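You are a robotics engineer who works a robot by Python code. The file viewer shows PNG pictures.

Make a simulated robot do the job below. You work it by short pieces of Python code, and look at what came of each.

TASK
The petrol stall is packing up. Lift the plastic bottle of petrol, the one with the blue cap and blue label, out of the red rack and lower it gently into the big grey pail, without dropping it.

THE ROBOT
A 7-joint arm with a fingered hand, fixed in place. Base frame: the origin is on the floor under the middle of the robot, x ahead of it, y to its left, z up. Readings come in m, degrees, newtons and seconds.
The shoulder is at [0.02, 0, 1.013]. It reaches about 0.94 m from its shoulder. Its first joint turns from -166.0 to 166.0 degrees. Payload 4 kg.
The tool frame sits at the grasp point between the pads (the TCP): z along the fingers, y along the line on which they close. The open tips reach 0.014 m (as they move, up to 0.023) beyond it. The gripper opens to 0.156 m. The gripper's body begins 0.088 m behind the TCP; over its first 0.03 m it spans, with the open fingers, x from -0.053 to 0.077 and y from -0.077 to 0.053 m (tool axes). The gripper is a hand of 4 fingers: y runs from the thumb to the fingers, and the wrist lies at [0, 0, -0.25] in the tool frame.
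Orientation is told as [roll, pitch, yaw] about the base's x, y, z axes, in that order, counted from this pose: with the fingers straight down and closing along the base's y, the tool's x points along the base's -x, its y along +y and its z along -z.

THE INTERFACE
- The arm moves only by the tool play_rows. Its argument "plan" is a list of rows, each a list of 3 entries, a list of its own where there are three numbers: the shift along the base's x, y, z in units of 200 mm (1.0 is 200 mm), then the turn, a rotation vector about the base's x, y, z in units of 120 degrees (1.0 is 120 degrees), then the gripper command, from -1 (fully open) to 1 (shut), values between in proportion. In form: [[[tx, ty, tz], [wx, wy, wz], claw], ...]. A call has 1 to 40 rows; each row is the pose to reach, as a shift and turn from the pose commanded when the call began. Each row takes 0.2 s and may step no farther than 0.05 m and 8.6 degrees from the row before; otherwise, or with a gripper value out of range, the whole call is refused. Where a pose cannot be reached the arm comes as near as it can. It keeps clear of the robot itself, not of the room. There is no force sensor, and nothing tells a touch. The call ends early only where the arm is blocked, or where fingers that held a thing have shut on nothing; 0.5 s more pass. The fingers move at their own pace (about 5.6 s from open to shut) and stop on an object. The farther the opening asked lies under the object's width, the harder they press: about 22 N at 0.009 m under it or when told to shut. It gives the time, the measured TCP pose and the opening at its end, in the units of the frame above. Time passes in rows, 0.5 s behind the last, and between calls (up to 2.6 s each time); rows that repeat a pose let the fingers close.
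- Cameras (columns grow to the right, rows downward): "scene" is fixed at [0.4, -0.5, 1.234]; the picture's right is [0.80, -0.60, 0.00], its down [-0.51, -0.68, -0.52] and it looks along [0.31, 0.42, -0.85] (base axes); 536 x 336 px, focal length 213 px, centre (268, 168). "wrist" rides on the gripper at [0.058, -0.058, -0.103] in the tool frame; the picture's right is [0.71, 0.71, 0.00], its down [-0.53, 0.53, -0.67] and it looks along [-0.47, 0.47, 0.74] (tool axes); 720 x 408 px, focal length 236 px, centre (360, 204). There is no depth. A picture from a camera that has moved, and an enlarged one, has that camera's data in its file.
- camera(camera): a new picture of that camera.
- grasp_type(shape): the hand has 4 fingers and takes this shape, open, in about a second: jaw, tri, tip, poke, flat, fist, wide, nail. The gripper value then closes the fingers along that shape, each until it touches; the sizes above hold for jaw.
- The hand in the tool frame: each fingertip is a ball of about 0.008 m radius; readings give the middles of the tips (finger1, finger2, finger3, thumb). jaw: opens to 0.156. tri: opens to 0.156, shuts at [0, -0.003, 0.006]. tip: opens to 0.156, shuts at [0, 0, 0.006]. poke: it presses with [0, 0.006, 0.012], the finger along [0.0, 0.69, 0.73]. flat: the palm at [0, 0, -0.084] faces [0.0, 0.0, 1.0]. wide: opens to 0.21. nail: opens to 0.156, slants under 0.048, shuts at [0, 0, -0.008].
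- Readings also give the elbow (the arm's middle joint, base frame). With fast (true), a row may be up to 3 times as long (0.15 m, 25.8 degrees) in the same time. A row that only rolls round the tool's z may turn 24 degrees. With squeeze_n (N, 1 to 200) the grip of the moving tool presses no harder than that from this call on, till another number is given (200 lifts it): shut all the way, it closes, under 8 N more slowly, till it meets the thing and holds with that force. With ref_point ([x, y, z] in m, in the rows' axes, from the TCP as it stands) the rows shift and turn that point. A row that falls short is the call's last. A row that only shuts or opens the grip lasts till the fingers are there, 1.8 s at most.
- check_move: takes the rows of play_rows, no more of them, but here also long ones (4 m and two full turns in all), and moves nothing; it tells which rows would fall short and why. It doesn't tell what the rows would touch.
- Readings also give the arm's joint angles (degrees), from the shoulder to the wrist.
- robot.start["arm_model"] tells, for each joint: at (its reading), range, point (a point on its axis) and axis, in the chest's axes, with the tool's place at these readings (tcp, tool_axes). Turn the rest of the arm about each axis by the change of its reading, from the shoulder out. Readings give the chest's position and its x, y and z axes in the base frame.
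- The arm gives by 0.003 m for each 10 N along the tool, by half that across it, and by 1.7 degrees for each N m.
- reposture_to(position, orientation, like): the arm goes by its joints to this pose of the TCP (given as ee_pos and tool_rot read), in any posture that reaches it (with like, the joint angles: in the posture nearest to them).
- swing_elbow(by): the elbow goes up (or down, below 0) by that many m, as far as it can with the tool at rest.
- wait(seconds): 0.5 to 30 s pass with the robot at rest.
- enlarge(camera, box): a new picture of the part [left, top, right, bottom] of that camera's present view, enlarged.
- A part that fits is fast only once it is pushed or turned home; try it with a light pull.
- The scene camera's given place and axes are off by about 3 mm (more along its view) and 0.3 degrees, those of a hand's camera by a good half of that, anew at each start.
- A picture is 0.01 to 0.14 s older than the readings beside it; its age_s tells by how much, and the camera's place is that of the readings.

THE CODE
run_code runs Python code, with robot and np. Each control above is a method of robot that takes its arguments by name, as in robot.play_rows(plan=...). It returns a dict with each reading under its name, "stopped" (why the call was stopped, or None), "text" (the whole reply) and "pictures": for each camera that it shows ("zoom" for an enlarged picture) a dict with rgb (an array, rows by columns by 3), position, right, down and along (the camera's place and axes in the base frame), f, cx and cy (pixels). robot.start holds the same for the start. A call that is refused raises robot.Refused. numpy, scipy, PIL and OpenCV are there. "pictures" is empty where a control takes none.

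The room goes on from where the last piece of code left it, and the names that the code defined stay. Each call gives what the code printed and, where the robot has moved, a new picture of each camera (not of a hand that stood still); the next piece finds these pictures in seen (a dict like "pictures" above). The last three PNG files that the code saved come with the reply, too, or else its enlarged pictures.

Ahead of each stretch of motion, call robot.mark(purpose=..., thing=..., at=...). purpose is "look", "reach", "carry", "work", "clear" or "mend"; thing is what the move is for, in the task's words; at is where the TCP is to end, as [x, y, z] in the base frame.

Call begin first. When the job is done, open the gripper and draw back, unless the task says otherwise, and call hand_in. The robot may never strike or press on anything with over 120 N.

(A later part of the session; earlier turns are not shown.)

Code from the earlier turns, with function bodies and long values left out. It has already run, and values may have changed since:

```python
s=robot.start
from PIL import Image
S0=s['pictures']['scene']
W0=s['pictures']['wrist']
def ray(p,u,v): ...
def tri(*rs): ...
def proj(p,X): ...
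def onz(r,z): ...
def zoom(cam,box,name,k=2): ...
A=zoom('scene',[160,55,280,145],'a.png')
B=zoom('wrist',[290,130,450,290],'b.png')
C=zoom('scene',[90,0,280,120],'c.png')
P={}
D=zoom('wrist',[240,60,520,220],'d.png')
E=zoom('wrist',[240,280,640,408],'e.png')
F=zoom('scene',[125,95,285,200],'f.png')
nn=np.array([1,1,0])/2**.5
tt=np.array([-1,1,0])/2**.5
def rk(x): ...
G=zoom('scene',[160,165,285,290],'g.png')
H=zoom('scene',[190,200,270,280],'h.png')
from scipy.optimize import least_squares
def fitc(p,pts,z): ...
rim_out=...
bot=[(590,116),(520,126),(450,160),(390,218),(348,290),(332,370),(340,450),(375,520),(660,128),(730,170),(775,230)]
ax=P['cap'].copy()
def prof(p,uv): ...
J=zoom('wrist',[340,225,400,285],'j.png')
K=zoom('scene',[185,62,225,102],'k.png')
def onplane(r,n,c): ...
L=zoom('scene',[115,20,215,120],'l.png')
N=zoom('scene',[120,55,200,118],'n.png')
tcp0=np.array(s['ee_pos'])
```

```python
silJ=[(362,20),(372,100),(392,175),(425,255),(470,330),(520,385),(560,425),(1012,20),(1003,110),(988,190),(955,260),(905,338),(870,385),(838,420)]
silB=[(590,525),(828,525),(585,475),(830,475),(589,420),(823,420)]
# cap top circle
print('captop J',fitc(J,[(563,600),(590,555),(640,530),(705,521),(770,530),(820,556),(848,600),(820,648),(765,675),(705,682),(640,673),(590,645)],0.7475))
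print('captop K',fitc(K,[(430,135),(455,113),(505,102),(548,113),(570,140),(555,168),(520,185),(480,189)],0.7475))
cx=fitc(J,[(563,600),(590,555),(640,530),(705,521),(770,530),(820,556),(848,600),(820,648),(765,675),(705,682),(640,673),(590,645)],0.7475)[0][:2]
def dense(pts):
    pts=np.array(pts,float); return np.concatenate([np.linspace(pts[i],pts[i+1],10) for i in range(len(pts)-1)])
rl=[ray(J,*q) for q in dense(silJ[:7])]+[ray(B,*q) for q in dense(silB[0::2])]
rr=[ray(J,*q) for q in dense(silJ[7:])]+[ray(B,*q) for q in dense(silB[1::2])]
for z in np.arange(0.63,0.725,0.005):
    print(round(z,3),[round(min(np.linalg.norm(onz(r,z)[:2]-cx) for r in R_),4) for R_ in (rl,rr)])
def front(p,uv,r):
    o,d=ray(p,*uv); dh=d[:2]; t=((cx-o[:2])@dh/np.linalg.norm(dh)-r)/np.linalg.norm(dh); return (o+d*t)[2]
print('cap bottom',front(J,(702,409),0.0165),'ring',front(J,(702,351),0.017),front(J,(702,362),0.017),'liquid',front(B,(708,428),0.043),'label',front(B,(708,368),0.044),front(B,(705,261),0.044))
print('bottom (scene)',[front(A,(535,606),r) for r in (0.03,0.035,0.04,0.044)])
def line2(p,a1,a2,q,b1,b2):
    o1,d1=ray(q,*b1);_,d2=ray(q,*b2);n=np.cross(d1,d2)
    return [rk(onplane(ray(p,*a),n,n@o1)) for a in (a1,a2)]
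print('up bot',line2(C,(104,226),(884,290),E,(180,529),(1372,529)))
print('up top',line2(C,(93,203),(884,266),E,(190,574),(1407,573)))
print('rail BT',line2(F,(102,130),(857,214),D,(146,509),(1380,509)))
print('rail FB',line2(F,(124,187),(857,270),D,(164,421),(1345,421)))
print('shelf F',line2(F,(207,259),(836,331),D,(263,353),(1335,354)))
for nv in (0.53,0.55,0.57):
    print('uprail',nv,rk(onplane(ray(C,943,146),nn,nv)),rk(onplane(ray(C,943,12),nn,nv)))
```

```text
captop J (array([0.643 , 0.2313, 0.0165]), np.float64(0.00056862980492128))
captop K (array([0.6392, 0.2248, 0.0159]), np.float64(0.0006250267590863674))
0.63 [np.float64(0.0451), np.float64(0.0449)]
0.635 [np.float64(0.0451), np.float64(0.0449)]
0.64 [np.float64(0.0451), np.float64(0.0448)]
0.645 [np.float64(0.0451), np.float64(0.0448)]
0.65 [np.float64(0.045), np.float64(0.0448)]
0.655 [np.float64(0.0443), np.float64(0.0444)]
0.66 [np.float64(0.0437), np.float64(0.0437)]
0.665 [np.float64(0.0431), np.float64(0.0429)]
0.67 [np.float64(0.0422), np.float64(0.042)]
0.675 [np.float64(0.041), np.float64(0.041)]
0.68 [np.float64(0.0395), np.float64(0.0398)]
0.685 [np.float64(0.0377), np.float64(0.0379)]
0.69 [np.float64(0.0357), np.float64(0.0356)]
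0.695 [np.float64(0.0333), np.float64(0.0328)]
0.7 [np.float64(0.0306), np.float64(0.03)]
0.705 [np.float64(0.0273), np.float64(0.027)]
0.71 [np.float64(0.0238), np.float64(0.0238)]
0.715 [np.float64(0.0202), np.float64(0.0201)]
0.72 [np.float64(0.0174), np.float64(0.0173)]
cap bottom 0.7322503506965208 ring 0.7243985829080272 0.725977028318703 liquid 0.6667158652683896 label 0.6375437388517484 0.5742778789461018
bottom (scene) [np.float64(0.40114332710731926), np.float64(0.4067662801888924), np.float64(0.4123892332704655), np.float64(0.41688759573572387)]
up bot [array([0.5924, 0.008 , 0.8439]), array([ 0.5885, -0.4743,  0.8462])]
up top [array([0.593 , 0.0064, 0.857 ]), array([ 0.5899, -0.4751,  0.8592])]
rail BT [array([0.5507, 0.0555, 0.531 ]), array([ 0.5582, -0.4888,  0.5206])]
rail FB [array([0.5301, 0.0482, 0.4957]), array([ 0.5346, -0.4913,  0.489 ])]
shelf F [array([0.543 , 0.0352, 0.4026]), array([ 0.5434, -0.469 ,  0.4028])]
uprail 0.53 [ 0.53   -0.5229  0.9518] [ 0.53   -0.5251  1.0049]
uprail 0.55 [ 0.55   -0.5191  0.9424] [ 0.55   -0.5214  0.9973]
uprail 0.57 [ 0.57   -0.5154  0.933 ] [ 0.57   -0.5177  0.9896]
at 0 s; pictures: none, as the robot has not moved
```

```python
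from scipy.spatial.transform import Rotation as Ro, Slerp
from scipy.optimize import brentq, minimize
zs=np.array([0.40,0.645,0.655,0.665,0.675,0.685,0.695,0.705,0.715,0.722,0.7475]); rs=np.array([.0445,.0445,.044,.0427,.0407,.0375,.0328,.027,.020,.0163,.0163])
def sd(p):
    q=np.array([np.hypot(p[0],p[1]),p[2]]);best=(9,None)
    for i in range(len(zs)-1):
        a=np.array([rs[i],zs[i]]);b=np.array([rs[i+1],zs[i+1]]);t=np.clip((q-a)@(b-a)/((b-a)@(b-a)),0,1);c=a+t*(b-a);d=np.linalg.norm(q-c)
        if d<best[0]:best=(d,(q-c)/d)
    d,g=best
    if q[0]<np.interp(q[1],zs,rs): d=-d
    return d,np.array([g[0]*p[0]/q[0],g[0]*p[1]/q[0],g[1]])
def grasp(th,zc,F=11,W=11,tilt=0):
    th=np.radians(th);pp=np.array([0,np.cos(th),np.sin(th)]);cs=[]
    for sg in(1,-1):
        e=(np.array([1,0,0])+sg*pp)/2**.5
        r=brentq(lambda r:sd(np.array([0,0,zc])+r*e)[0]-0.008,0.01,0.09)
        c=np.array([0,0,zc])+r*e;n=sd(c)[1];cs.append((c-0.008*n,n,e,r))
    g=W*np.array([0,-np.sin(np.radians(tilt)),-np.cos(np.radians(tilt))]);com=np.array([0,0,0.54])
    def eq(x):
        f=x[:6].reshape(2,3);t=2*f.sum(0)+g
        return [t[1],t[2],20*sum(np.cross(c[0]-com,fi)[0] for c,fi in zip(cs,f)),-(f[0]@cs[0][2]+f[1]@cs[1][2])-2*F]
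    def iq(x):
        f=x[:6].reshape(2,3);return [x[6]*(-fi@c[1])-np.sqrt(np.sum((fi-(fi@c[1])*c[1])**2)+1e-6) for c,fi in zip(cs,f)]
    r=minimize(lambda x:x[6],[*(-F*cs[0][2]),*(-F*cs[1][2]),1],constraints=[dict(type='eq',fun=eq),dict(type='ineq',fun=iq)],method='SLSQP')
    return round(r.x[6],2),[round(c[0][2],3) for c in cs],[round(c[3],3) for c in cs]
for th in (25,30,35,45):
    for zc in (0.63,0.645,0.655,0.665,0.725):
        t=np.radians(th);dz=0.7475-zc
        print(th,zc,grasp(th,zc),grasp(th,zc,tilt=10)[0],grasp(th,zc,F=22)[0],'cap edge tool z,perp',round(0.014-(0.0165*np.sin(t)+dz*np.cos(t)),3),round(-0.0165*np.cos(t)+dz*np.sin(t),3))
am=s['arm_model']; chest=np.array([0,0,1.013])
def fk(q):
    R=np.eye(3);p=np.zeros(3);pts=[]
    for i in range(7):
        a=np.array(am['axis'][i]);c=np.array(am['point'][i]);pts.append(R@c+p+chest)
        Ri=Ro.from_rotvec(a/np.linalg.norm(a)*np.radians(q[i]-am['at'][i])).as_matrix()
        p=p+R@(c-Ri@c);R=R@Ri
    return R@np.array(am['tcp'])+p+chest,R@np.array(am['tool_axes']).T,pts
R0=np.diag([-1.,1,-1])
def Rtool(th,roll,az=45):
    return (Ro.from_euler('z',az-45,degrees=True)*Ro.from_rotvec(-tt*np.radians(th))*Ro.from_euler('z',roll,degrees=True)).as_matrix()@R0
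print(Rtool(35,0)[:,2])
for roll in (0,90,-90):
    Rg=Rtool(33,roll); pg=np.array([*cx,0.648])-0.014*Rg[:,2]
    rv=Ro.from_matrix(Rg@R0.T).as_rotvec(degrees=True)/120
    r=robot.check_move(plan=[[list((pg-0.11*Rg[:,2]-tcp0)/0.2),list(rv),-1],[list((pg-tcp0)/0.2),list(rv),-1]])
    print(roll,r['text'])
```

```text
25 0.63 (np.float64(0.52), [np.float64(0.646), np.float64(0.614)], [0.055, 0.055]) 0.4 0.44 cap edge tool z,perp -0.099 0.035
25 0.645 (np.float64(0.51), [np.float64(0.66), np.float64(0.629)], [0.054, 0.055]) 0.38 0.43 cap edge tool z,perp -0.086 0.028
25 0.655 (np.float64(0.51), [np.float64(0.669), np.float64(0.639)], [0.052, 0.055]) 0.36 0.42 cap edge tool z,perp -0.077 0.024
25 0.665 (np.float64(0.56), [np.float64(0.677), np.float64(0.648)], [0.05, 0.055]) 0.43 0.47 cap edge tool z,perp -0.068 0.02
25 0.725 (np.float64(1.48), [np.float64(0.733), np.float64(0.711)], [0.025, 0.031]) 0.64 1.39 cap edge tool z,perp -0.013 -0.005
30 0.63 (np.float64(0.56), [np.float64(0.649), np.float64(0.61)], [0.056, 0.056]) 0.45 0.49 cap edge tool z,perp -0.096 0.044
30 0.645 (np.float64(0.56), [np.float64(0.663), np.float64(0.625)], [0.054, 0.056]) 0.43 0.48 cap edge tool z,perp -0.083 0.037
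30 0.655 (np.float64(0.55), [np.float64(0.672), np.float64(0.635)], [0.053, 0.056]) 0.41 0.47 cap edge tool z,perp -0.074 0.032
30 0.665 (np.float64(0.56), [np.float64(0.68), np.float64(0.645)], [0.05, 0.056]) 0.41 0.48 cap edge tool z,perp -0.066 0.027
30 0.725 (np.float64(1.43), [np.float64(0.734), np.float64(0.709)], [0.026, 0.033]) 0.66 1.34 cap edge tool z,perp -0.014 -0.003
35 0.63 (np.float64(0.59), [np.float64(0.653), np.float64(0.607)], [0.057, 0.057]) 0.48 0.52 cap edge tool z,perp -0.092 0.054
35 0.645 (np.float64(0.58), [np.float64(0.666), np.float64(0.622)], [0.055, 0.057]) 0.46 0.51 cap edge tool z,perp -0.079 0.045
35 0.655 (np.float64(0.58), [np.float64(0.675), np.float64(0.632)], [0.053, 0.057]) 0.44 0.51 cap edge tool z,perp -0.071 0.04
35 0.665 (np.float64(0.57), [np.float64(0.683), np.float64(0.642)], [0.05, 0.057]) 0.42 0.5 cap edge tool z,perp -0.063 0.034
35 0.725 (np.float64(1.35), [np.float64(0.736), np.float64(0.706)], [0.027, 0.036]) 0.67 1.28 cap edge tool z,perp -0.014 -0.001
45 0.63 (np.float64(0.6), [np.float64(0.659), np.float64(0.6)], [0.059, 0.061]) 0.51 0.55 cap edge tool z,perp -0.081 0.071
45 0.645 (np.float64(0.6), [np.float64(0.672), np.float64(0.615)], [0.057, 0.061]) 0.49 0.55 cap edge tool z,perp -0.07 0.061
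45 0.655 (np.float64(0.59), [np.float64(0.68), np.float64(0.625)], [0.054, 0.061]) 0.47 0.54 cap edge tool z,perp -0.063 0.054
45 0.665 (np.float64(0.59), [np.float64(0.687), np.float64(0.635)], [0.051, 0.061]) 0.45 0.53 cap edge tool z,perp -0.056 0.047
45 0.725 (np.float64(1.07), [np.float64(0.739), np.float64(0.7)], [0.028, 0.043]) 0.61 1.02 cap edge tool z,perp -0.014 0.004
[ 0.4056  0.4056 -0.8192]
0 every row is in reach
fingertips at the last pose, as now bent (base frame): [[0.561, 0.235, 0.62], [0.634, 0.307, 0.687], [0.72, 0.221, 0.687], [0.647, 0.149, 0.62]]
90 every row is in reach
fingertips at the last pose, as now bent (base frame): [[0.647, 0.149, 0.62], [0.561, 0.235, 0.62], [0.634, 0.307, 0.687], [0.72, 0.221, 0.687]]
-90 every row is in reach
fingertips at the last pose, as now bent (base frame): [[0.634, 0.307, 0.687], [0.72, 0.221, 0.687], [0.647, 0.149, 0.62], [0.561, 0.235, 0.62]]
at 0 s; pictures: scene, wrist
```

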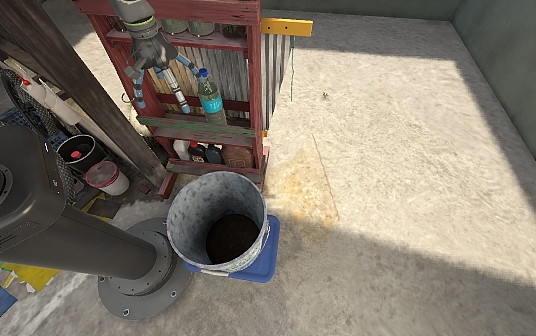

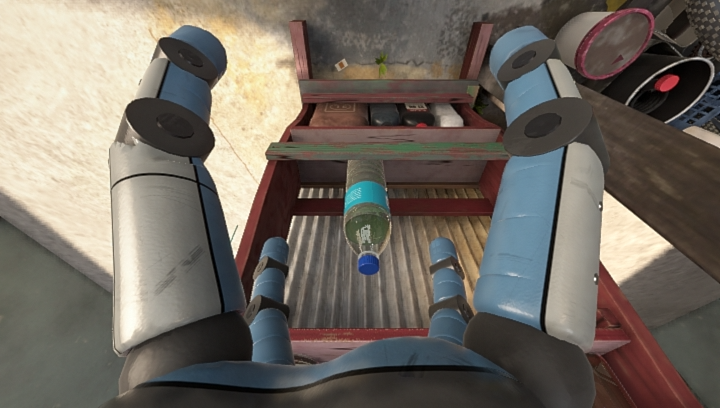

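```python
def ikstep(q,p,R):
    q=np.array(q,float)
    for it in range(30):
        p0,Rr,_=fk(q);e=np.r_[p-p0,0.3*Ro.from_matrix(R@Rr.T).as_rotvec()]
        if np.linalg.norm(e)<1e-4:break
        Jm=[]
        for i in range(7):
            dq=q.copy();dq[i]+=0.01;p1,R1,_=fk(dq);Jm.append(np.r_[p1-p0,0.3*Ro.from_matrix(R1@Rr.T).as_rotvec()]/0.01)
        Jm=np.array(Jm).T
        q+=Jm.T@np.linalg.solve(Jm@Jm.T+1e-8*np.eye(6),e)
    return q
def simpath(q,way):
    p0,Ra,_=fk(q)
    for p,R in way:
        sl=Slerp([0,1],Ro.from_matrix([Ra,R]))
        for u in np.linspace(0,1,15)[1:]:
            q=ikstep(q,p0+(p-p0)*u,sl(u).as_matrix())
        p0,Ra=p,R; print('  ',np.round(q),'elbow',fk(q)[2][3],'wrist',rk(fk(q)[2][5]))
    return q
def unrk(n,t,z): return nn*n+tt*t+np.array([0,0,z])
for roll in (0,90,-90):
    print(roll,'cam',rk(Rtool(35,roll)@np.array([0.058,-0.058,-0.103])))
    simpath(s['joint angles'],[(unrk(.52,-.297,.74),Rtool(35,roll)),(unrk(.607,-.292,.666),Rtool(35,roll)),(unrk(.55,-.292,.82),Rtool(47,roll)),(unrk(.42,-.32,.90),Rtool(35,roll)),
       (np.array([.43,-.22,.92]),Rtool(35,roll,30)),(np.array([.43,-.22,.50]),Rtool(35,roll,30))])
O=zoom('scene',[60,0,280,60],'o.png')
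print(proj(N,W0['position']), proj(O,tcp0+[0,0,.25]),proj(O,tcp0+[0,0,.18]),O['f'],(tcp0+[0,0,.22]-S0['position'])@S0['along'])
```

```text
0 cam [-0.1263  0.      0.0373]
   [  20.   46.   32.  109.   24.    6. -115.] elbow [ 0.2664 -0.0693  1.2177] wrist [ 0.3764 -0.297   0.945 ]
   [   4.   61.   23.   88.   25.    6. -112.] elbow [ 0.3219 -0.0072  1.1404] wrist [ 0.4634 -0.292   0.871 ]
   [  36.   46.   51.  112.   22.    1. -118.] elbow [ 0.2418 -0.1233  1.2205] wrist [ 0.3669 -0.292   0.9907]
   [  51.   19.   52.  120.   25.   26. -114.] elbow [ 0.1244 -0.0819  1.3127] wrist [ 0.2764 -0.32    1.105 ]
   [  88.   16.   47.  117.   32.   45. -140.] elbow [ 0.0513 -0.1135  1.3189] wrist [ 0.0098 -0.4225  1.125 ]
   [  77.   84.   32.   98.   17.    7. -164.] elbow [ 0.1109 -0.3149  1.0143] wrist [ 0.0098 -0.4225  0.705 ]
90 cam [-0.0591 -0.082   0.0844]
   [  25.   48.   38.  109.  -21.    5. -163.] elbow [ 0.2675 -0.0899  1.2082] wrist [ 0.3764 -0.297   0.945 ]
   [   9.   63.   30.   88.  -20.    6. -161.] elbow [ 0.3244 -0.0282  1.1314] wrist [ 0.4634 -0.292   0.871 ]
   [  36.   47.   52.  112.  -22.    1. -164.] elbow [ 0.242  -0.1262  1.2185] wrist [ 0.3669 -0.292   0.9907]
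   [  67.   34.   75.  120.  -18.   25. -169.] elbow [ 0.1265 -0.1631  1.2766] wrist [ 0.2764 -0.32    1.105 ]
   [ 113.   44.   85.  117.  -19.   42. -190.] elbow [-0.0347 -0.2267  1.2434] wrist [ 0.0098 -0.4225  1.125 ]
   [  84.   89.   39.   98.  -42.    9. -201.] elbow [ 0.0771 -0.3219  0.9896] wrist [ 0.0098 -0.4225  0.705 ]
-90 cam [-0.0591  0.082   0.0844]
   [ 11.  43.  21. 109.  63.  10. -59.] elbow [ 0.2639 -0.0349  1.2292] wrist [ 0.3764 -0.297   0.945 ]
   [ -3.  59.  14.  88.  62.  10. -52.] elbow [0.3171 0.0235 1.1494] wrist [ 0.4634 -0.292   0.871 ]
   [ 34.  45.  50. 112.  64.   2. -69.] elbow [ 0.2413 -0.1176  1.2243] wrist [ 0.3669 -0.292   0.9907]
   [ 24.  14.  21. 120.  44.  31. -39.] elbow [ 0.1262 -0.0326  1.3214] wrist [ 0.2764 -0.32    1.105 ]
   [ 50.  12.   4. 117.  44.  51. -59.] elbow [ 0.0878 -0.0754  1.3247] wrist [ 0.0098 -0.4224  1.125 ]
   [  62.   77.   17.   98.   76.   19. -119.] elbow [ 0.1811 -0.2832  1.0493] wrist [ 0.0098 -0.4224  0.705 ]
[299.0771 188.6885] [ 265.1707 -161.5786] [369.7715  64.4391] 1038.2 0.39283438
at 0 s; pictures: o.png
```

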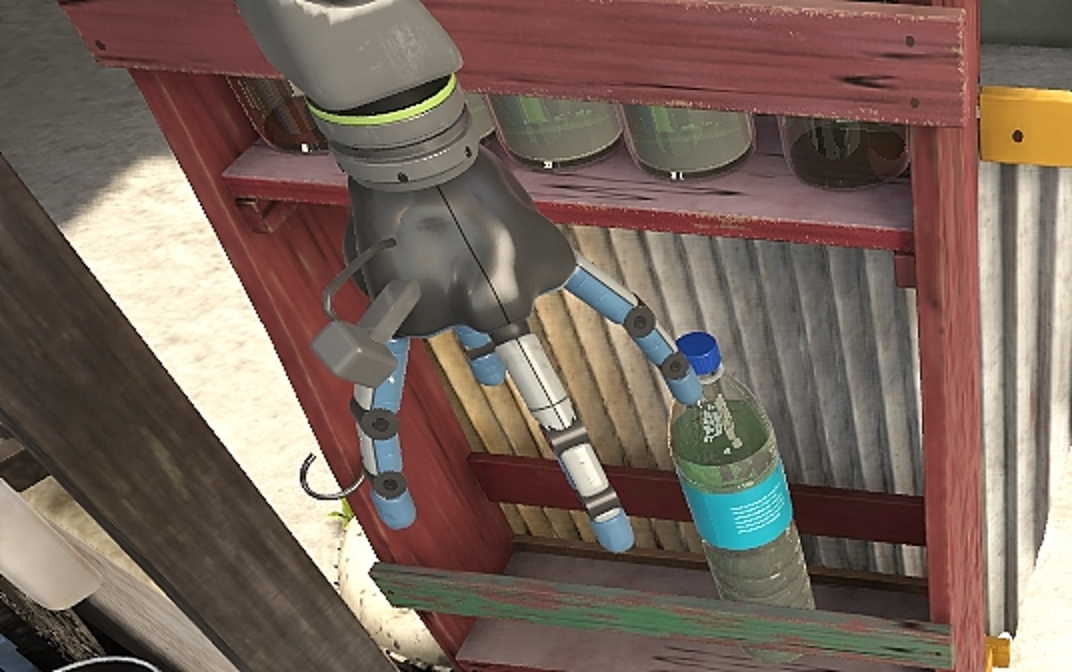

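```python
cmd_p=np.array([0.4808,0.049,0.8517]); cmd_R=R0.copy()
log=[]
def play(poses,**kw):
    global cmd_p,cmd_R
    plan=[[[float(v) for v in (p-cmd_p)/0.2],[float(v) for v in Ro.from_matrix(R@cmd_R.T).as_rotvec(degrees=True)/120],float(g)] for p,R,g in poses]
    r=robot.play_rows(plan=plan,**kw)
    cmd_p,cmd_R=np.array(poses[-1][0]),poses[-1][1]
    print(r['text']); print('stopped',r['stopped'],'err',np.array(r['ee_pos'])-cmd_p,'rot err',rk(Ro.from_matrix(Rmeas(r)@cmd_R.T).as_rotvec(degrees=True)))
    log.append((cmd_p.copy(),cmd_R.copy(),r))
    return r
def check(poses):
    plan=[[[float(v) for v in (p-cmd_p)/0.2],[float(v) for v in Ro.from_matrix(R@cmd_R.T).as_rotvec(degrees=True)/120],float(g)] for p,R,g in poses]
    t=robot.check_move(plan=plan)['text']; print(t); return t
def Rmeas(r): return Ro.from_euler('xyz',r['tool_rot'],degrees=True).as_matrix()@R0
def ease(u): return u*u*(3-2*u)
def seg(p0,Ra,p1,Rb,n,g0,g1=None):
    g1=g0 if g1 is None else g1
    sl=Slerp([0,1],Ro.from_matrix([Ra,Rb]))
    return [(p0+(p1-p0)*ease(u),sl(min(1,ease(u))).as_matrix(),g0+(g1-g0)*u) for u in np.linspace(0,1,n+1)[1:]]
Rg=Rtool(35,-90)
pre=unrk(.515,-.294,.748)
robot.mark(purpose='reach',thing='plastic bottle of petrol',at=[float(v) for v in unrk(.608,-.292,.666)])
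r=play(seg(cmd_p,cmd_R,pre,Rg,18,-1))
```

```text
clock: 4.0
ee_pos: [0.5712, 0.1559, 0.7477]
tool_rot: [26.4, 23.8, -84.0]
width: 0.1562
shape: jaw
fingertips: [[0.086, -0.0004, 0.0055], [-0.0007, 0.0858, 0.0066], [-0.0859, 0.0007, 0.0063], [-0.0004, -0.0858, 0.0064]]
joint angles: [12.6, 41.1, 22.5, 110.1, 61.4, 10.0, -58.0]
elbow: [0.2535, -0.0381, 1.238]
joints allow a turn about the tool's z of: [240.0, -230.0]
chest position: [-0.0006, 0.0003, 1.013]
chest axes: [[1.0, 0.0, 0.0], [0.0, 1.0, 0.0], [0.0, 0.0, 1.0]]
stopped None err [-0.0008 -0.0004 -0.0003] rot err [-0.1329  0.0387  0.2988]
at 4 s; pictures: scene, wrist
```

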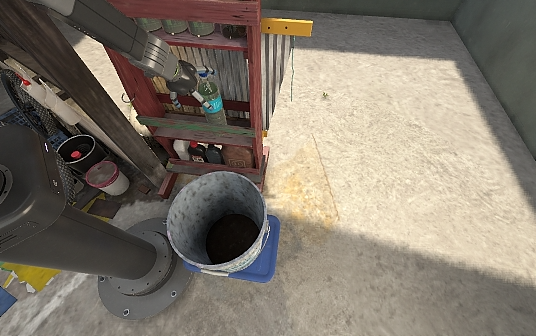

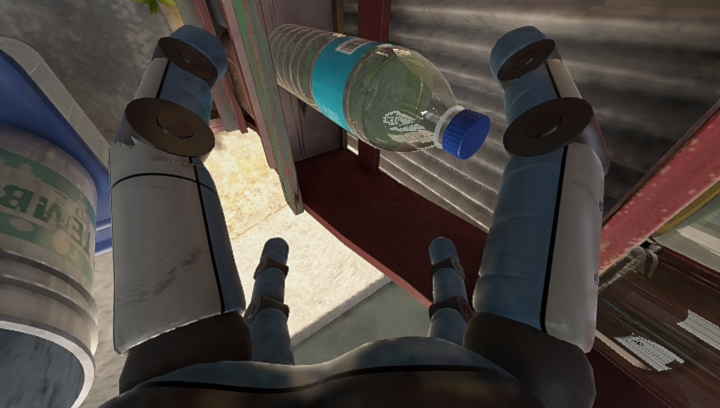

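```python
W1=seen['wrist']
A1=zoom('wrist',[255,10,505,175],'a.png')
B1=zoom('wrist',[200,100,400,230],'b.png')
C1=zoom('wrist',[0,260,200,408],'c.png')
for c in ([0.643,0.2313,0.7475],[0.6392,0.2248,0.7475]): print(proj(A1,c))
```

```text
[1185.6592  632.4772]
[1151.4212  657.2205]
at 4 s; pictures: a.png, b.png, c.png
```

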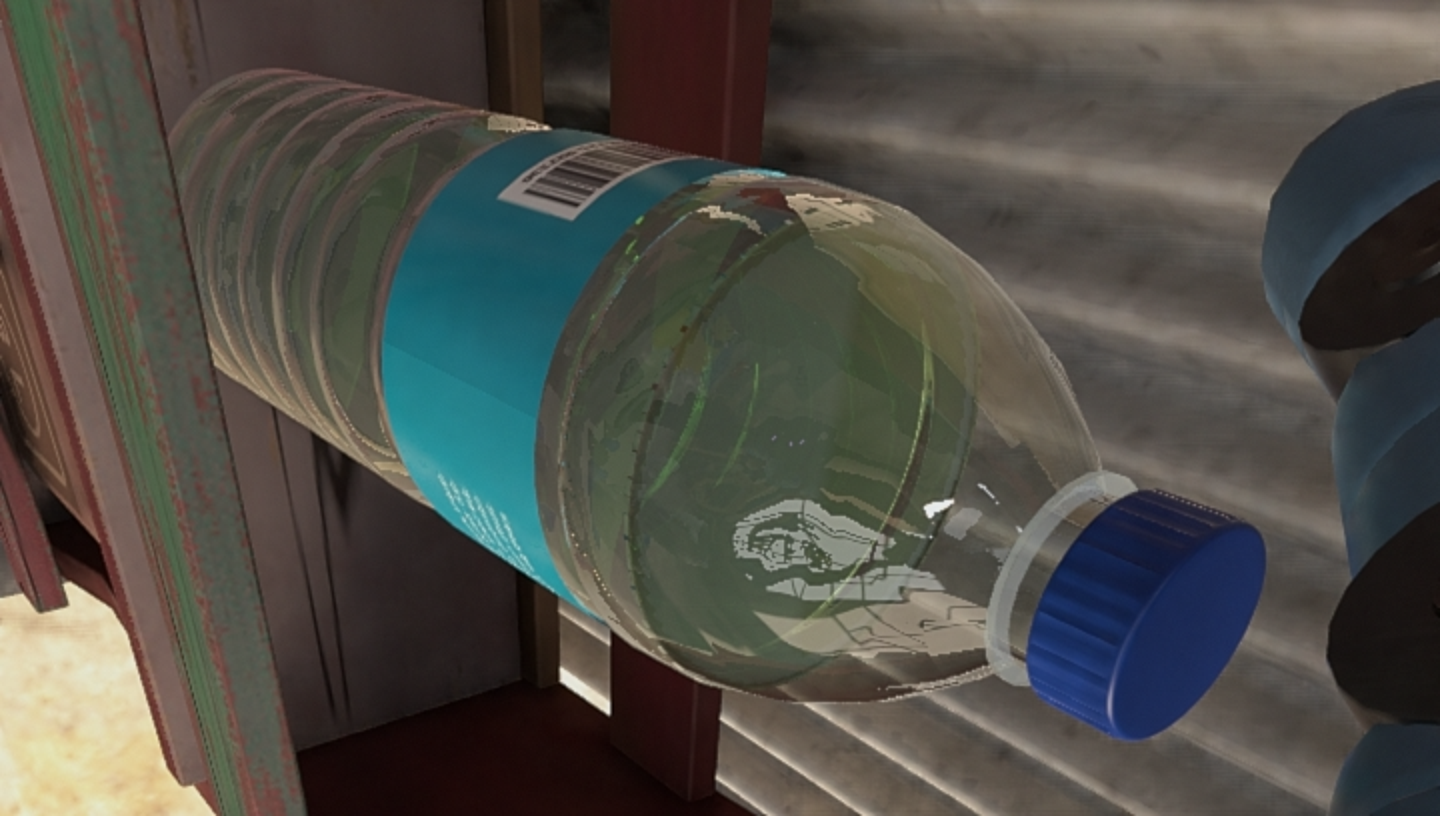

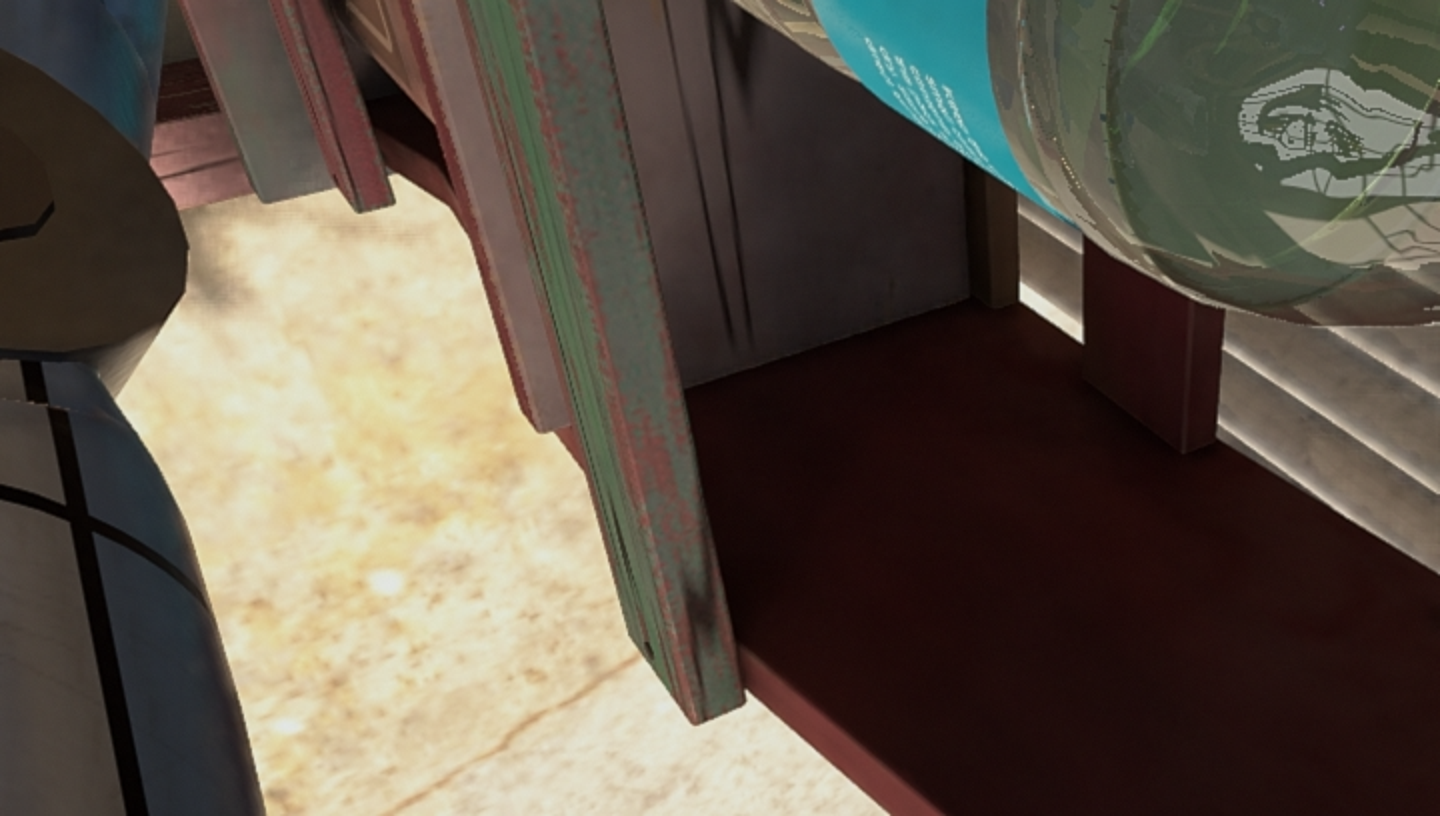

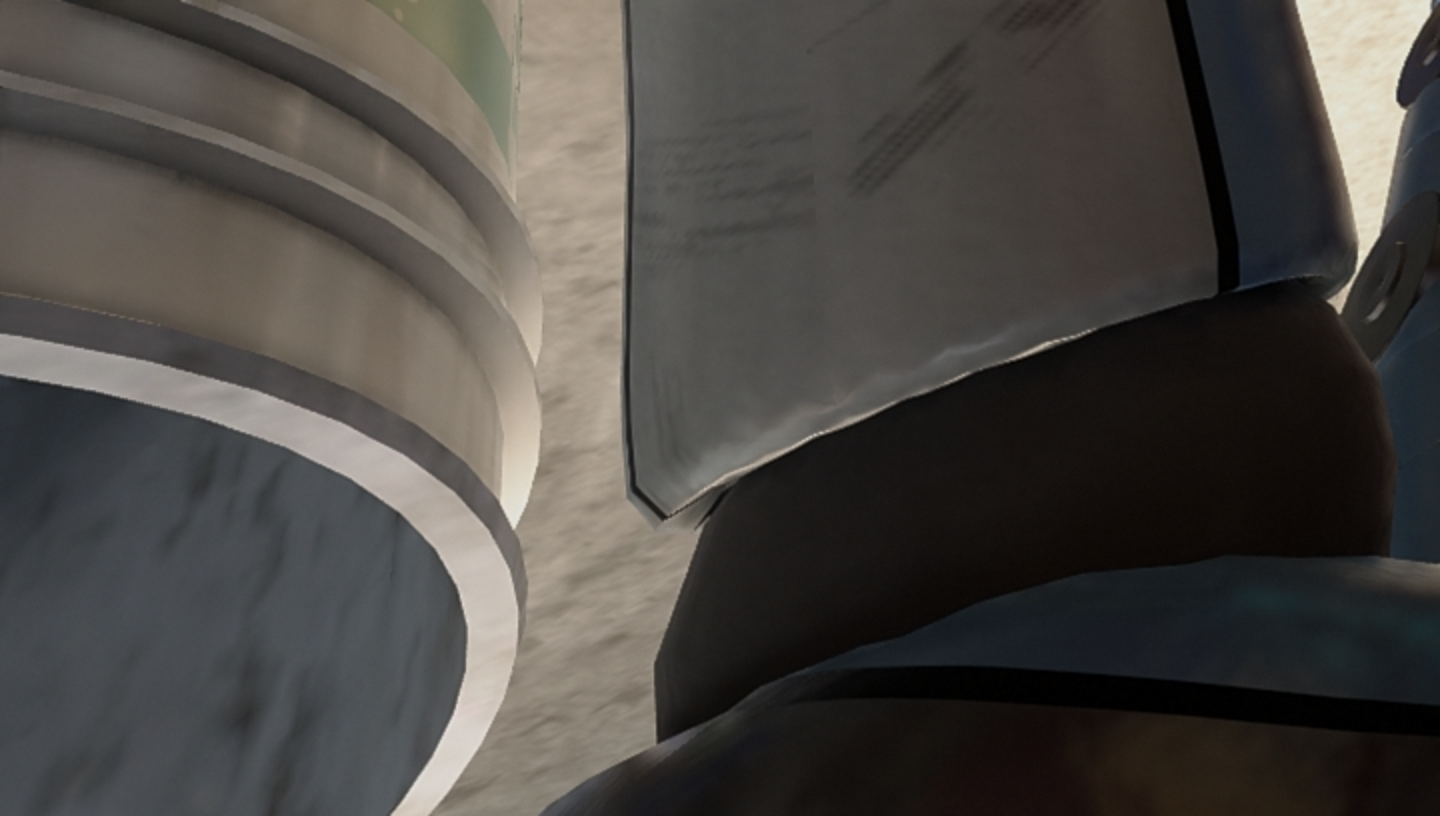

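```python
capA1=[(1114,700),(1122,660),(1145,605),(1185,550),(1225,523),(1252,527),(1266,560),(1258,610),(1230,665),(1190,714),(1150,738),(1122,732)]
for z in (0.744,0.7475,0.751): print(z,fitc(A1,capA1,z))
x,e=tri(ray(A1,1189,630),ray(J,705,601));print('cap ww',x,rk(x),e)
x,e=tri(ray(A1,1189,630),ray(J,705,601),ray(K,499,146));print('cap all',x,rk(x),e)
for n,obs in [('railFT',[(B1,(695,723)),(D,(134,479)),(F,(857,238))]),('railBT',[(B1,(745,703)),(D,(146,509)),(F,(857,214))]),('railFB',[(B1,(630,636)),(D,(164,421)),(F,(857,270))]),('shelfFR',[(B1,(538,432)),(D,(263,353)),(F,(836,331))]),('shelfBR',[(B1,(970,297)),(D,(317,624))]),('lowrail',[(B1,(360,211)),(D,(319,194)),(F,(877,488))])]:
    x,e=tri(*[ray(p,*a) for p,a in obs]);x2,e2=tri(*[ray(p,*a) for p,a in obs[:2]]);print(n,rk(x),np.round(e,4),rk(x2),np.round(e2,4))
rimC1=[(0,335),(150,361),(290,402),(380,441),(460,496),(500,555),(518,615),(510,680),(480,755),(438,812)]
def res(c):
    return np.r_[[np.linalg.norm(onz(ray(G,*q),c[2])[:2]-c[:2])-c[3] for q in rim_out],[np.linalg.norm(onz(ray(C1,*q),c[2])[:2]-c[:2])-c[3] for q in rimC1]]
rr_=least_squares(res,[.41,-.23,.6,.15]);print(rr_.x,rr_.fun)
D1=zoom('wrist',[560,130,720,330],'d.png')
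E1=zoom('wrist',[0,20,200,280],'e.png')
F1=zoom('scene',[110,0,280,130],'f.png')
```

```text
0.744 (array([0.6524, 0.2344, 0.0181]), np.float64(0.0011462560412599798))
0.7475 (array([0.6452, 0.2319, 0.0174]), np.float64(0.0011008212129636034))
0.751 (array([0.638 , 0.2295, 0.0166]), np.float64(0.0010553863846762684))
cap ww [0.6434 0.2318 0.7471] [ 0.6188 -0.291   0.7471] [0.00036268419512383376, 0.0003626841951239839]
cap all [0.6422 0.2307 0.7465] [ 0.6172 -0.291   0.7465] [0.0017865986237735913, 0.0011267398795034146, 0.0028575458569490364]
railFT [ 0.5319 -0.4955  0.533 ] [0.0006 0.0045 0.0045] [ 0.5321 -0.4936  0.5379] [0.002 0.002]
railBT [ 0.5454 -0.4926  0.5376] [0.0004 0.0022 0.0018] [ 0.5458 -0.4926  0.5386] [0.0013 0.0013]
railFB [ 0.5303 -0.4929  0.4947] [0.0016 0.0021 0.0006] [ 0.5313 -0.4947  0.4921] [0.0017 0.0017]
shelfFR [ 0.5378 -0.4713  0.4114] [0.0016 0.0025 0.0009] [ 0.539  -0.473   0.4087] [0.0019 0.0019]
shelfBR [ 0.6983 -0.4741  0.409 ] [0.0018 0.0018] [ 0.6983 -0.4741  0.409 ] [0.0018 0.0018]
lowrail [ 0.5414 -0.4907  0.1748] [0.0033 0.0017 0.0016] [ 0.54   -0.4891  0.1779] [0.0024 0.0024]
[ 0.4085 -0.2311  0.6081  0.1504] [ 0.0007  0.0015  0.0002  0.0006 -0.0009 -0.001  -0.0004  0.0001 -0.0002
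 -0.0002  0.0005  0.0009  0.0008 -0.0007  0.0002  0.0016  0.0014  0.0006
  0.0006  0.0007  0.0001 -0.0001 -0.0005 -0.0014 -0.0014 -0.0017 -0.001
 -0.0011]
at 4 s; pictures: d.png, e.png, f.png
```

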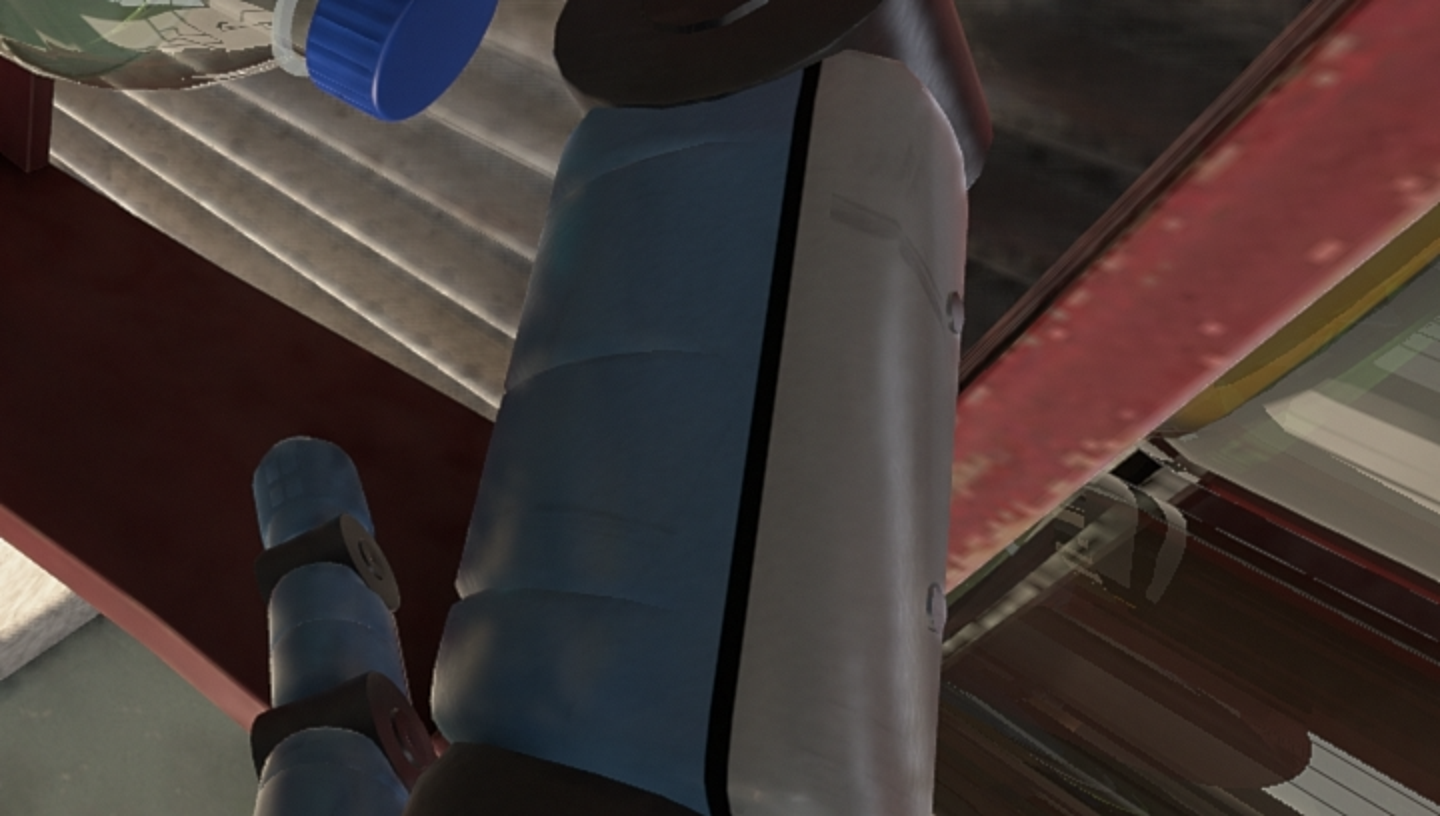

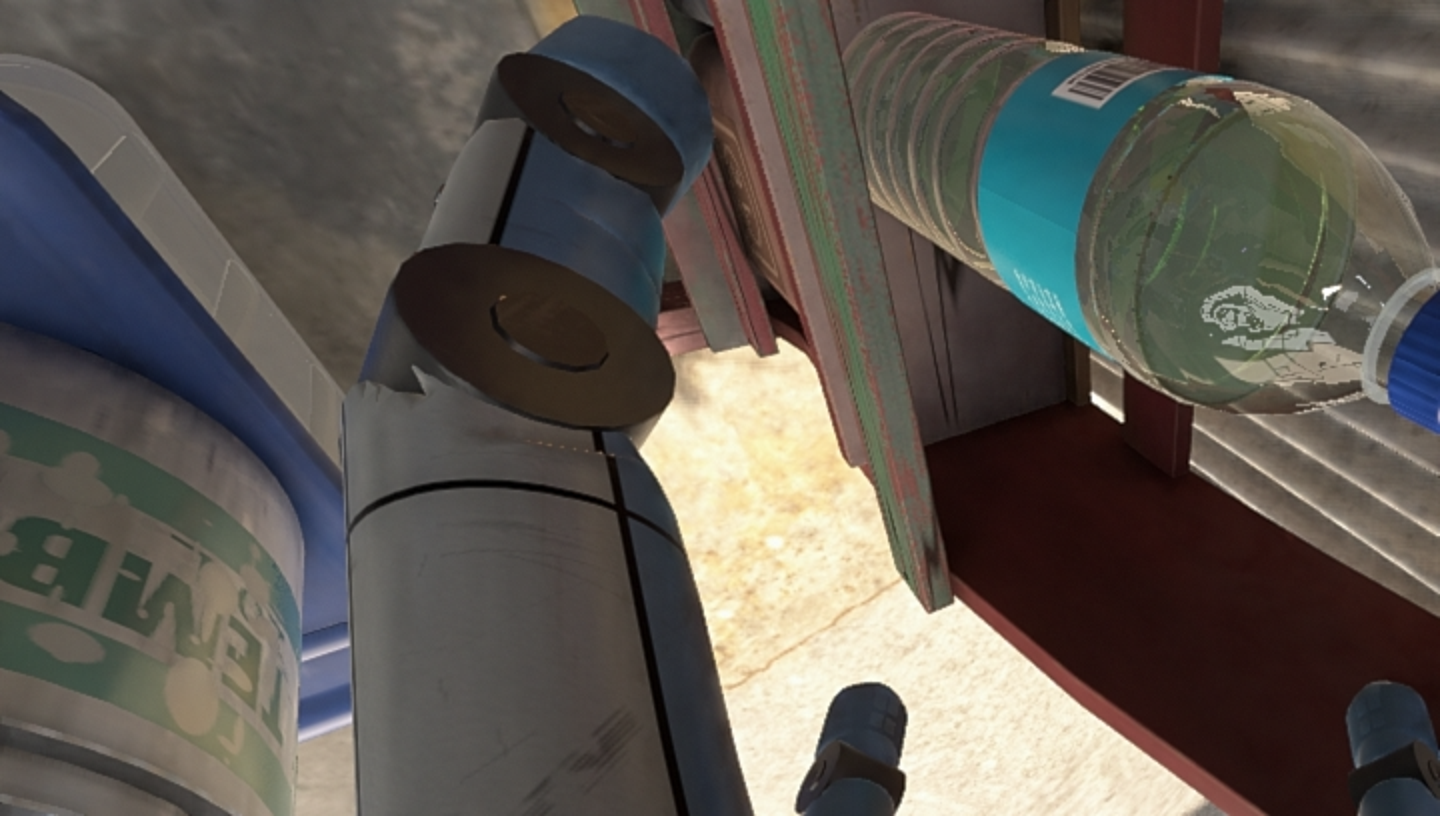

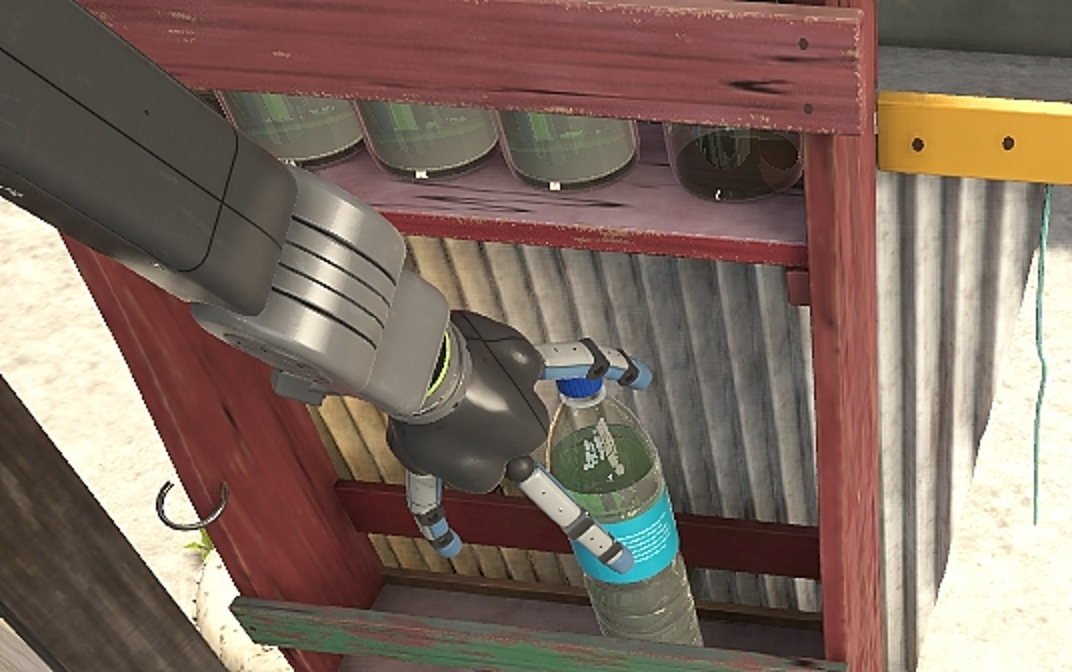

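```python
pg=unrk(.610,-.291,.6665)
robot.mark(purpose='reach',thing='plastic bottle of petrol',at=[float(v) for v in pg])
ps=seg(cmd_p,cmd_R,pg,Rg,10,-1)
gs=[-1,-1,-1,-1,-1,-1,-0.95,-0.89,-0.83,-0.77]
ps=[(p,R,g) for (p,R,_),g in zip(ps,gs)]+[(pg,Rg,1),(pg,Rg,1)]
r=play(ps)
A2=zoom('scene',[140,20,280,140],'a.png')
B2=zoom('wrist',[160,0,560,408],'b.png')
```

```text
clock: 9.5
ee_pos: [0.6355, 0.226, 0.6669]
tool_rot: [26.2, 23.8, -84.6]
width: 0.0823
shape: jaw
fingertips: [[0.046, -0.0003, 0.006], [-0.0015, 0.045, 0.0064], [-0.0516, 0.0005, 0.0067], [0.0003, -0.0511, 0.0061]]
joint angles: [-4.0, 59.0, 12.8, 88.1, 61.7, 10.4, -51.0]
elbow: [0.3154, 0.0286, 1.1511]
joints allow a turn about the tool's z of: [230.0, -230.0]
chest position: [-0.0006, 0.0003, 1.013]
chest axes: [[1.0, 0.0, 0.0], [0.0, 1.0, 0.0], [0.0, 0.0, 1.0]]
stopped None err [-0.0016  0.0004  0.0004] rot err [-0.0165  0.1806 -0.2203]
at 10 s; pictures: scene, wrist, a.png, b.png
```

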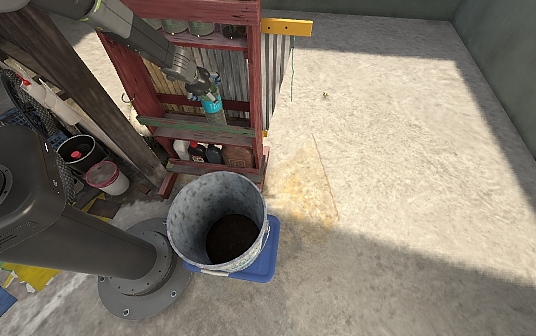

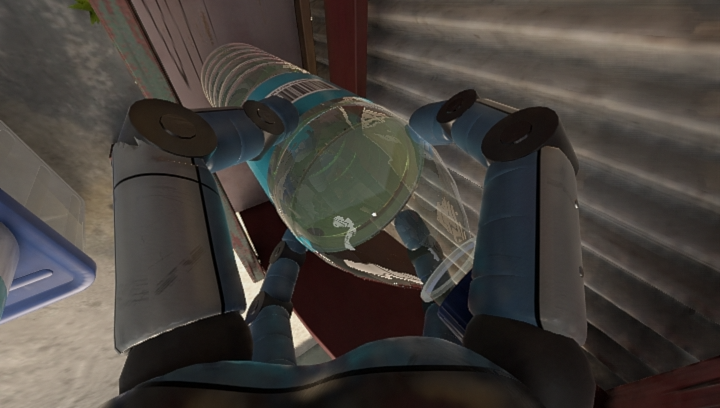

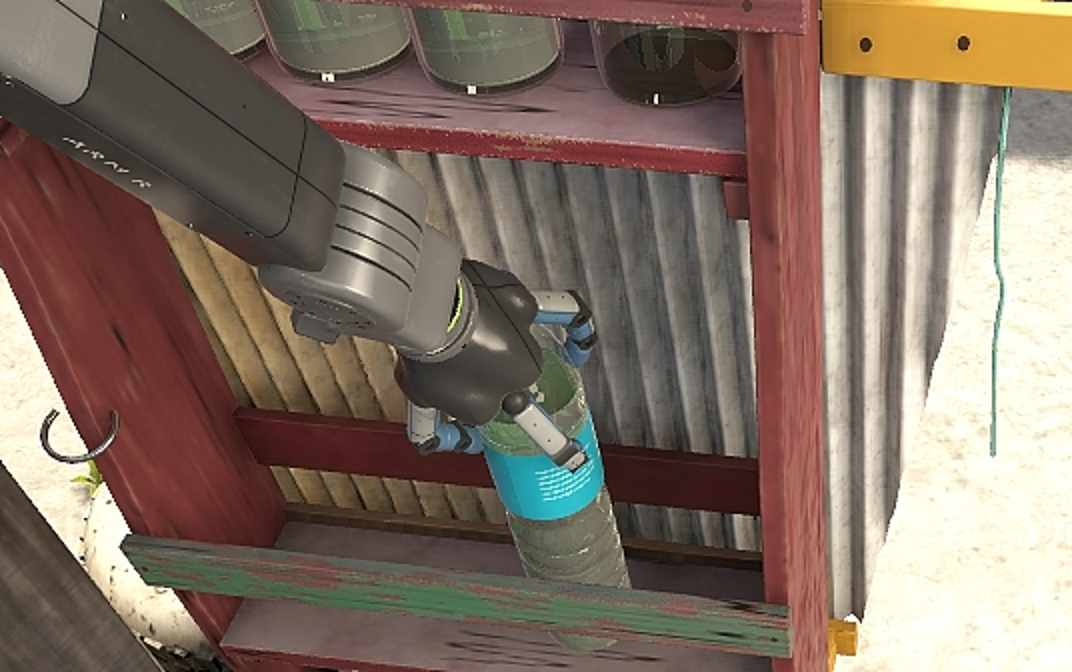

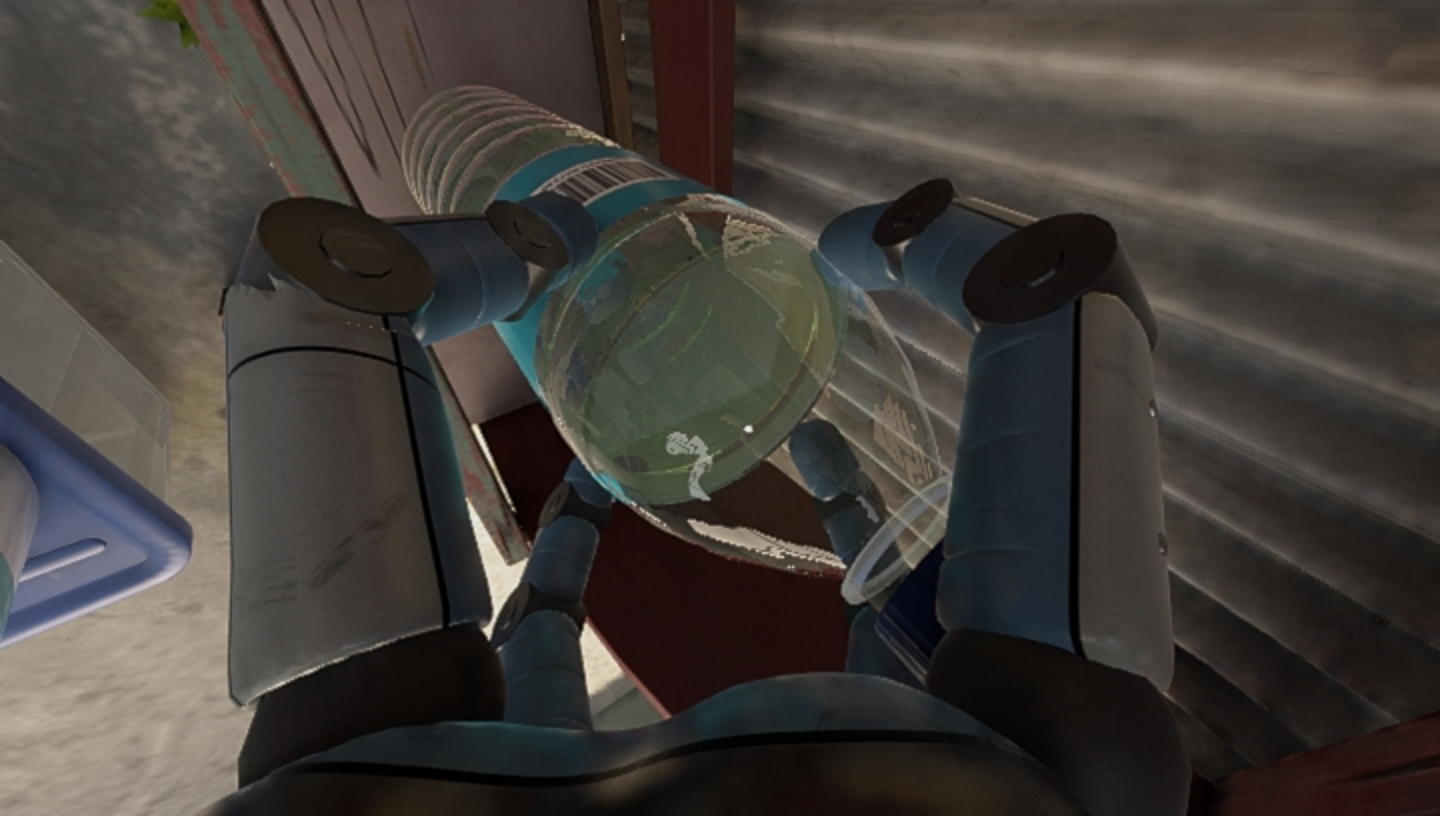

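```python
from PIL import ImageDraw
W2=seen['wrist']; r_grasp=r
b0=unrk(.618,-.291,0.409)
rings=[(0.0,.037),(0.01,.0435),(0.165,.0445),(0.228,.0445),(0.257,.0427),(0.286,.0328),(0.316,.017),(0.323,.0165),(0.339,.0165)]
def overlay(p,name,bp,bR,r=None,extra=[]):
    im=Image.fromarray(p['rgb']).copy();d=ImageDraw.Draw(im)
    a=np.linspace(0,2*np.pi,60)
    for h,rad in rings:
        for t in a:
            u,v=proj(p,bp+bR@np.array([rad*np.cos(t),rad*np.sin(t),h]));d.ellipse([u-1.3,v-1.3,u+1.3,v+1.3],fill=(255,255,0))
    if r:
        for t in r['fingertips']:
            X=np.array(r['ee_pos'])+Rmeas(r)@np.array(t);u,v=proj(p,X);q=p['f']*0.008/((X-p['position'])@p['along'])
            d.ellipse([u-q,v-q,u+q,v+q],outline=(255,0,0))
    for X in extra:
        u,v=proj(p,X);d.ellipse([u-1.5,v-1.5,u+1.5,v+1.5],fill=(0,255,0))
    im.save(name)
A2=zoom('scene',[175,60,245,135],'a.png')
B2=zoom('wrist',[190,30,510,340],'b.png')
C2=zoom('wrist',[370,80,490,180],'c.png')
overlay(A2,'a.png',b0,np.eye(3),r);overlay(B2,'b.png',b0,np.eye(3),r)
for t in r['fingertips']:
    X=np.array(r['ee_pos'])+Rmeas(r)@np.array(t);print(rk(X-b0),np.linalg.norm((X-b0)[:2]))
```

```text
[0.0213 0.0341 0.2714] 0.04015321556693018
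[ 0.02   -0.0315  0.2702] 0.03732775054661017
[-0.0348 -0.0353  0.2318] 0.04958046556337374
[-0.0347  0.0379  0.2324] 0.05136507562948829
at 10 s; pictures: c.png, a.png, b.png
```

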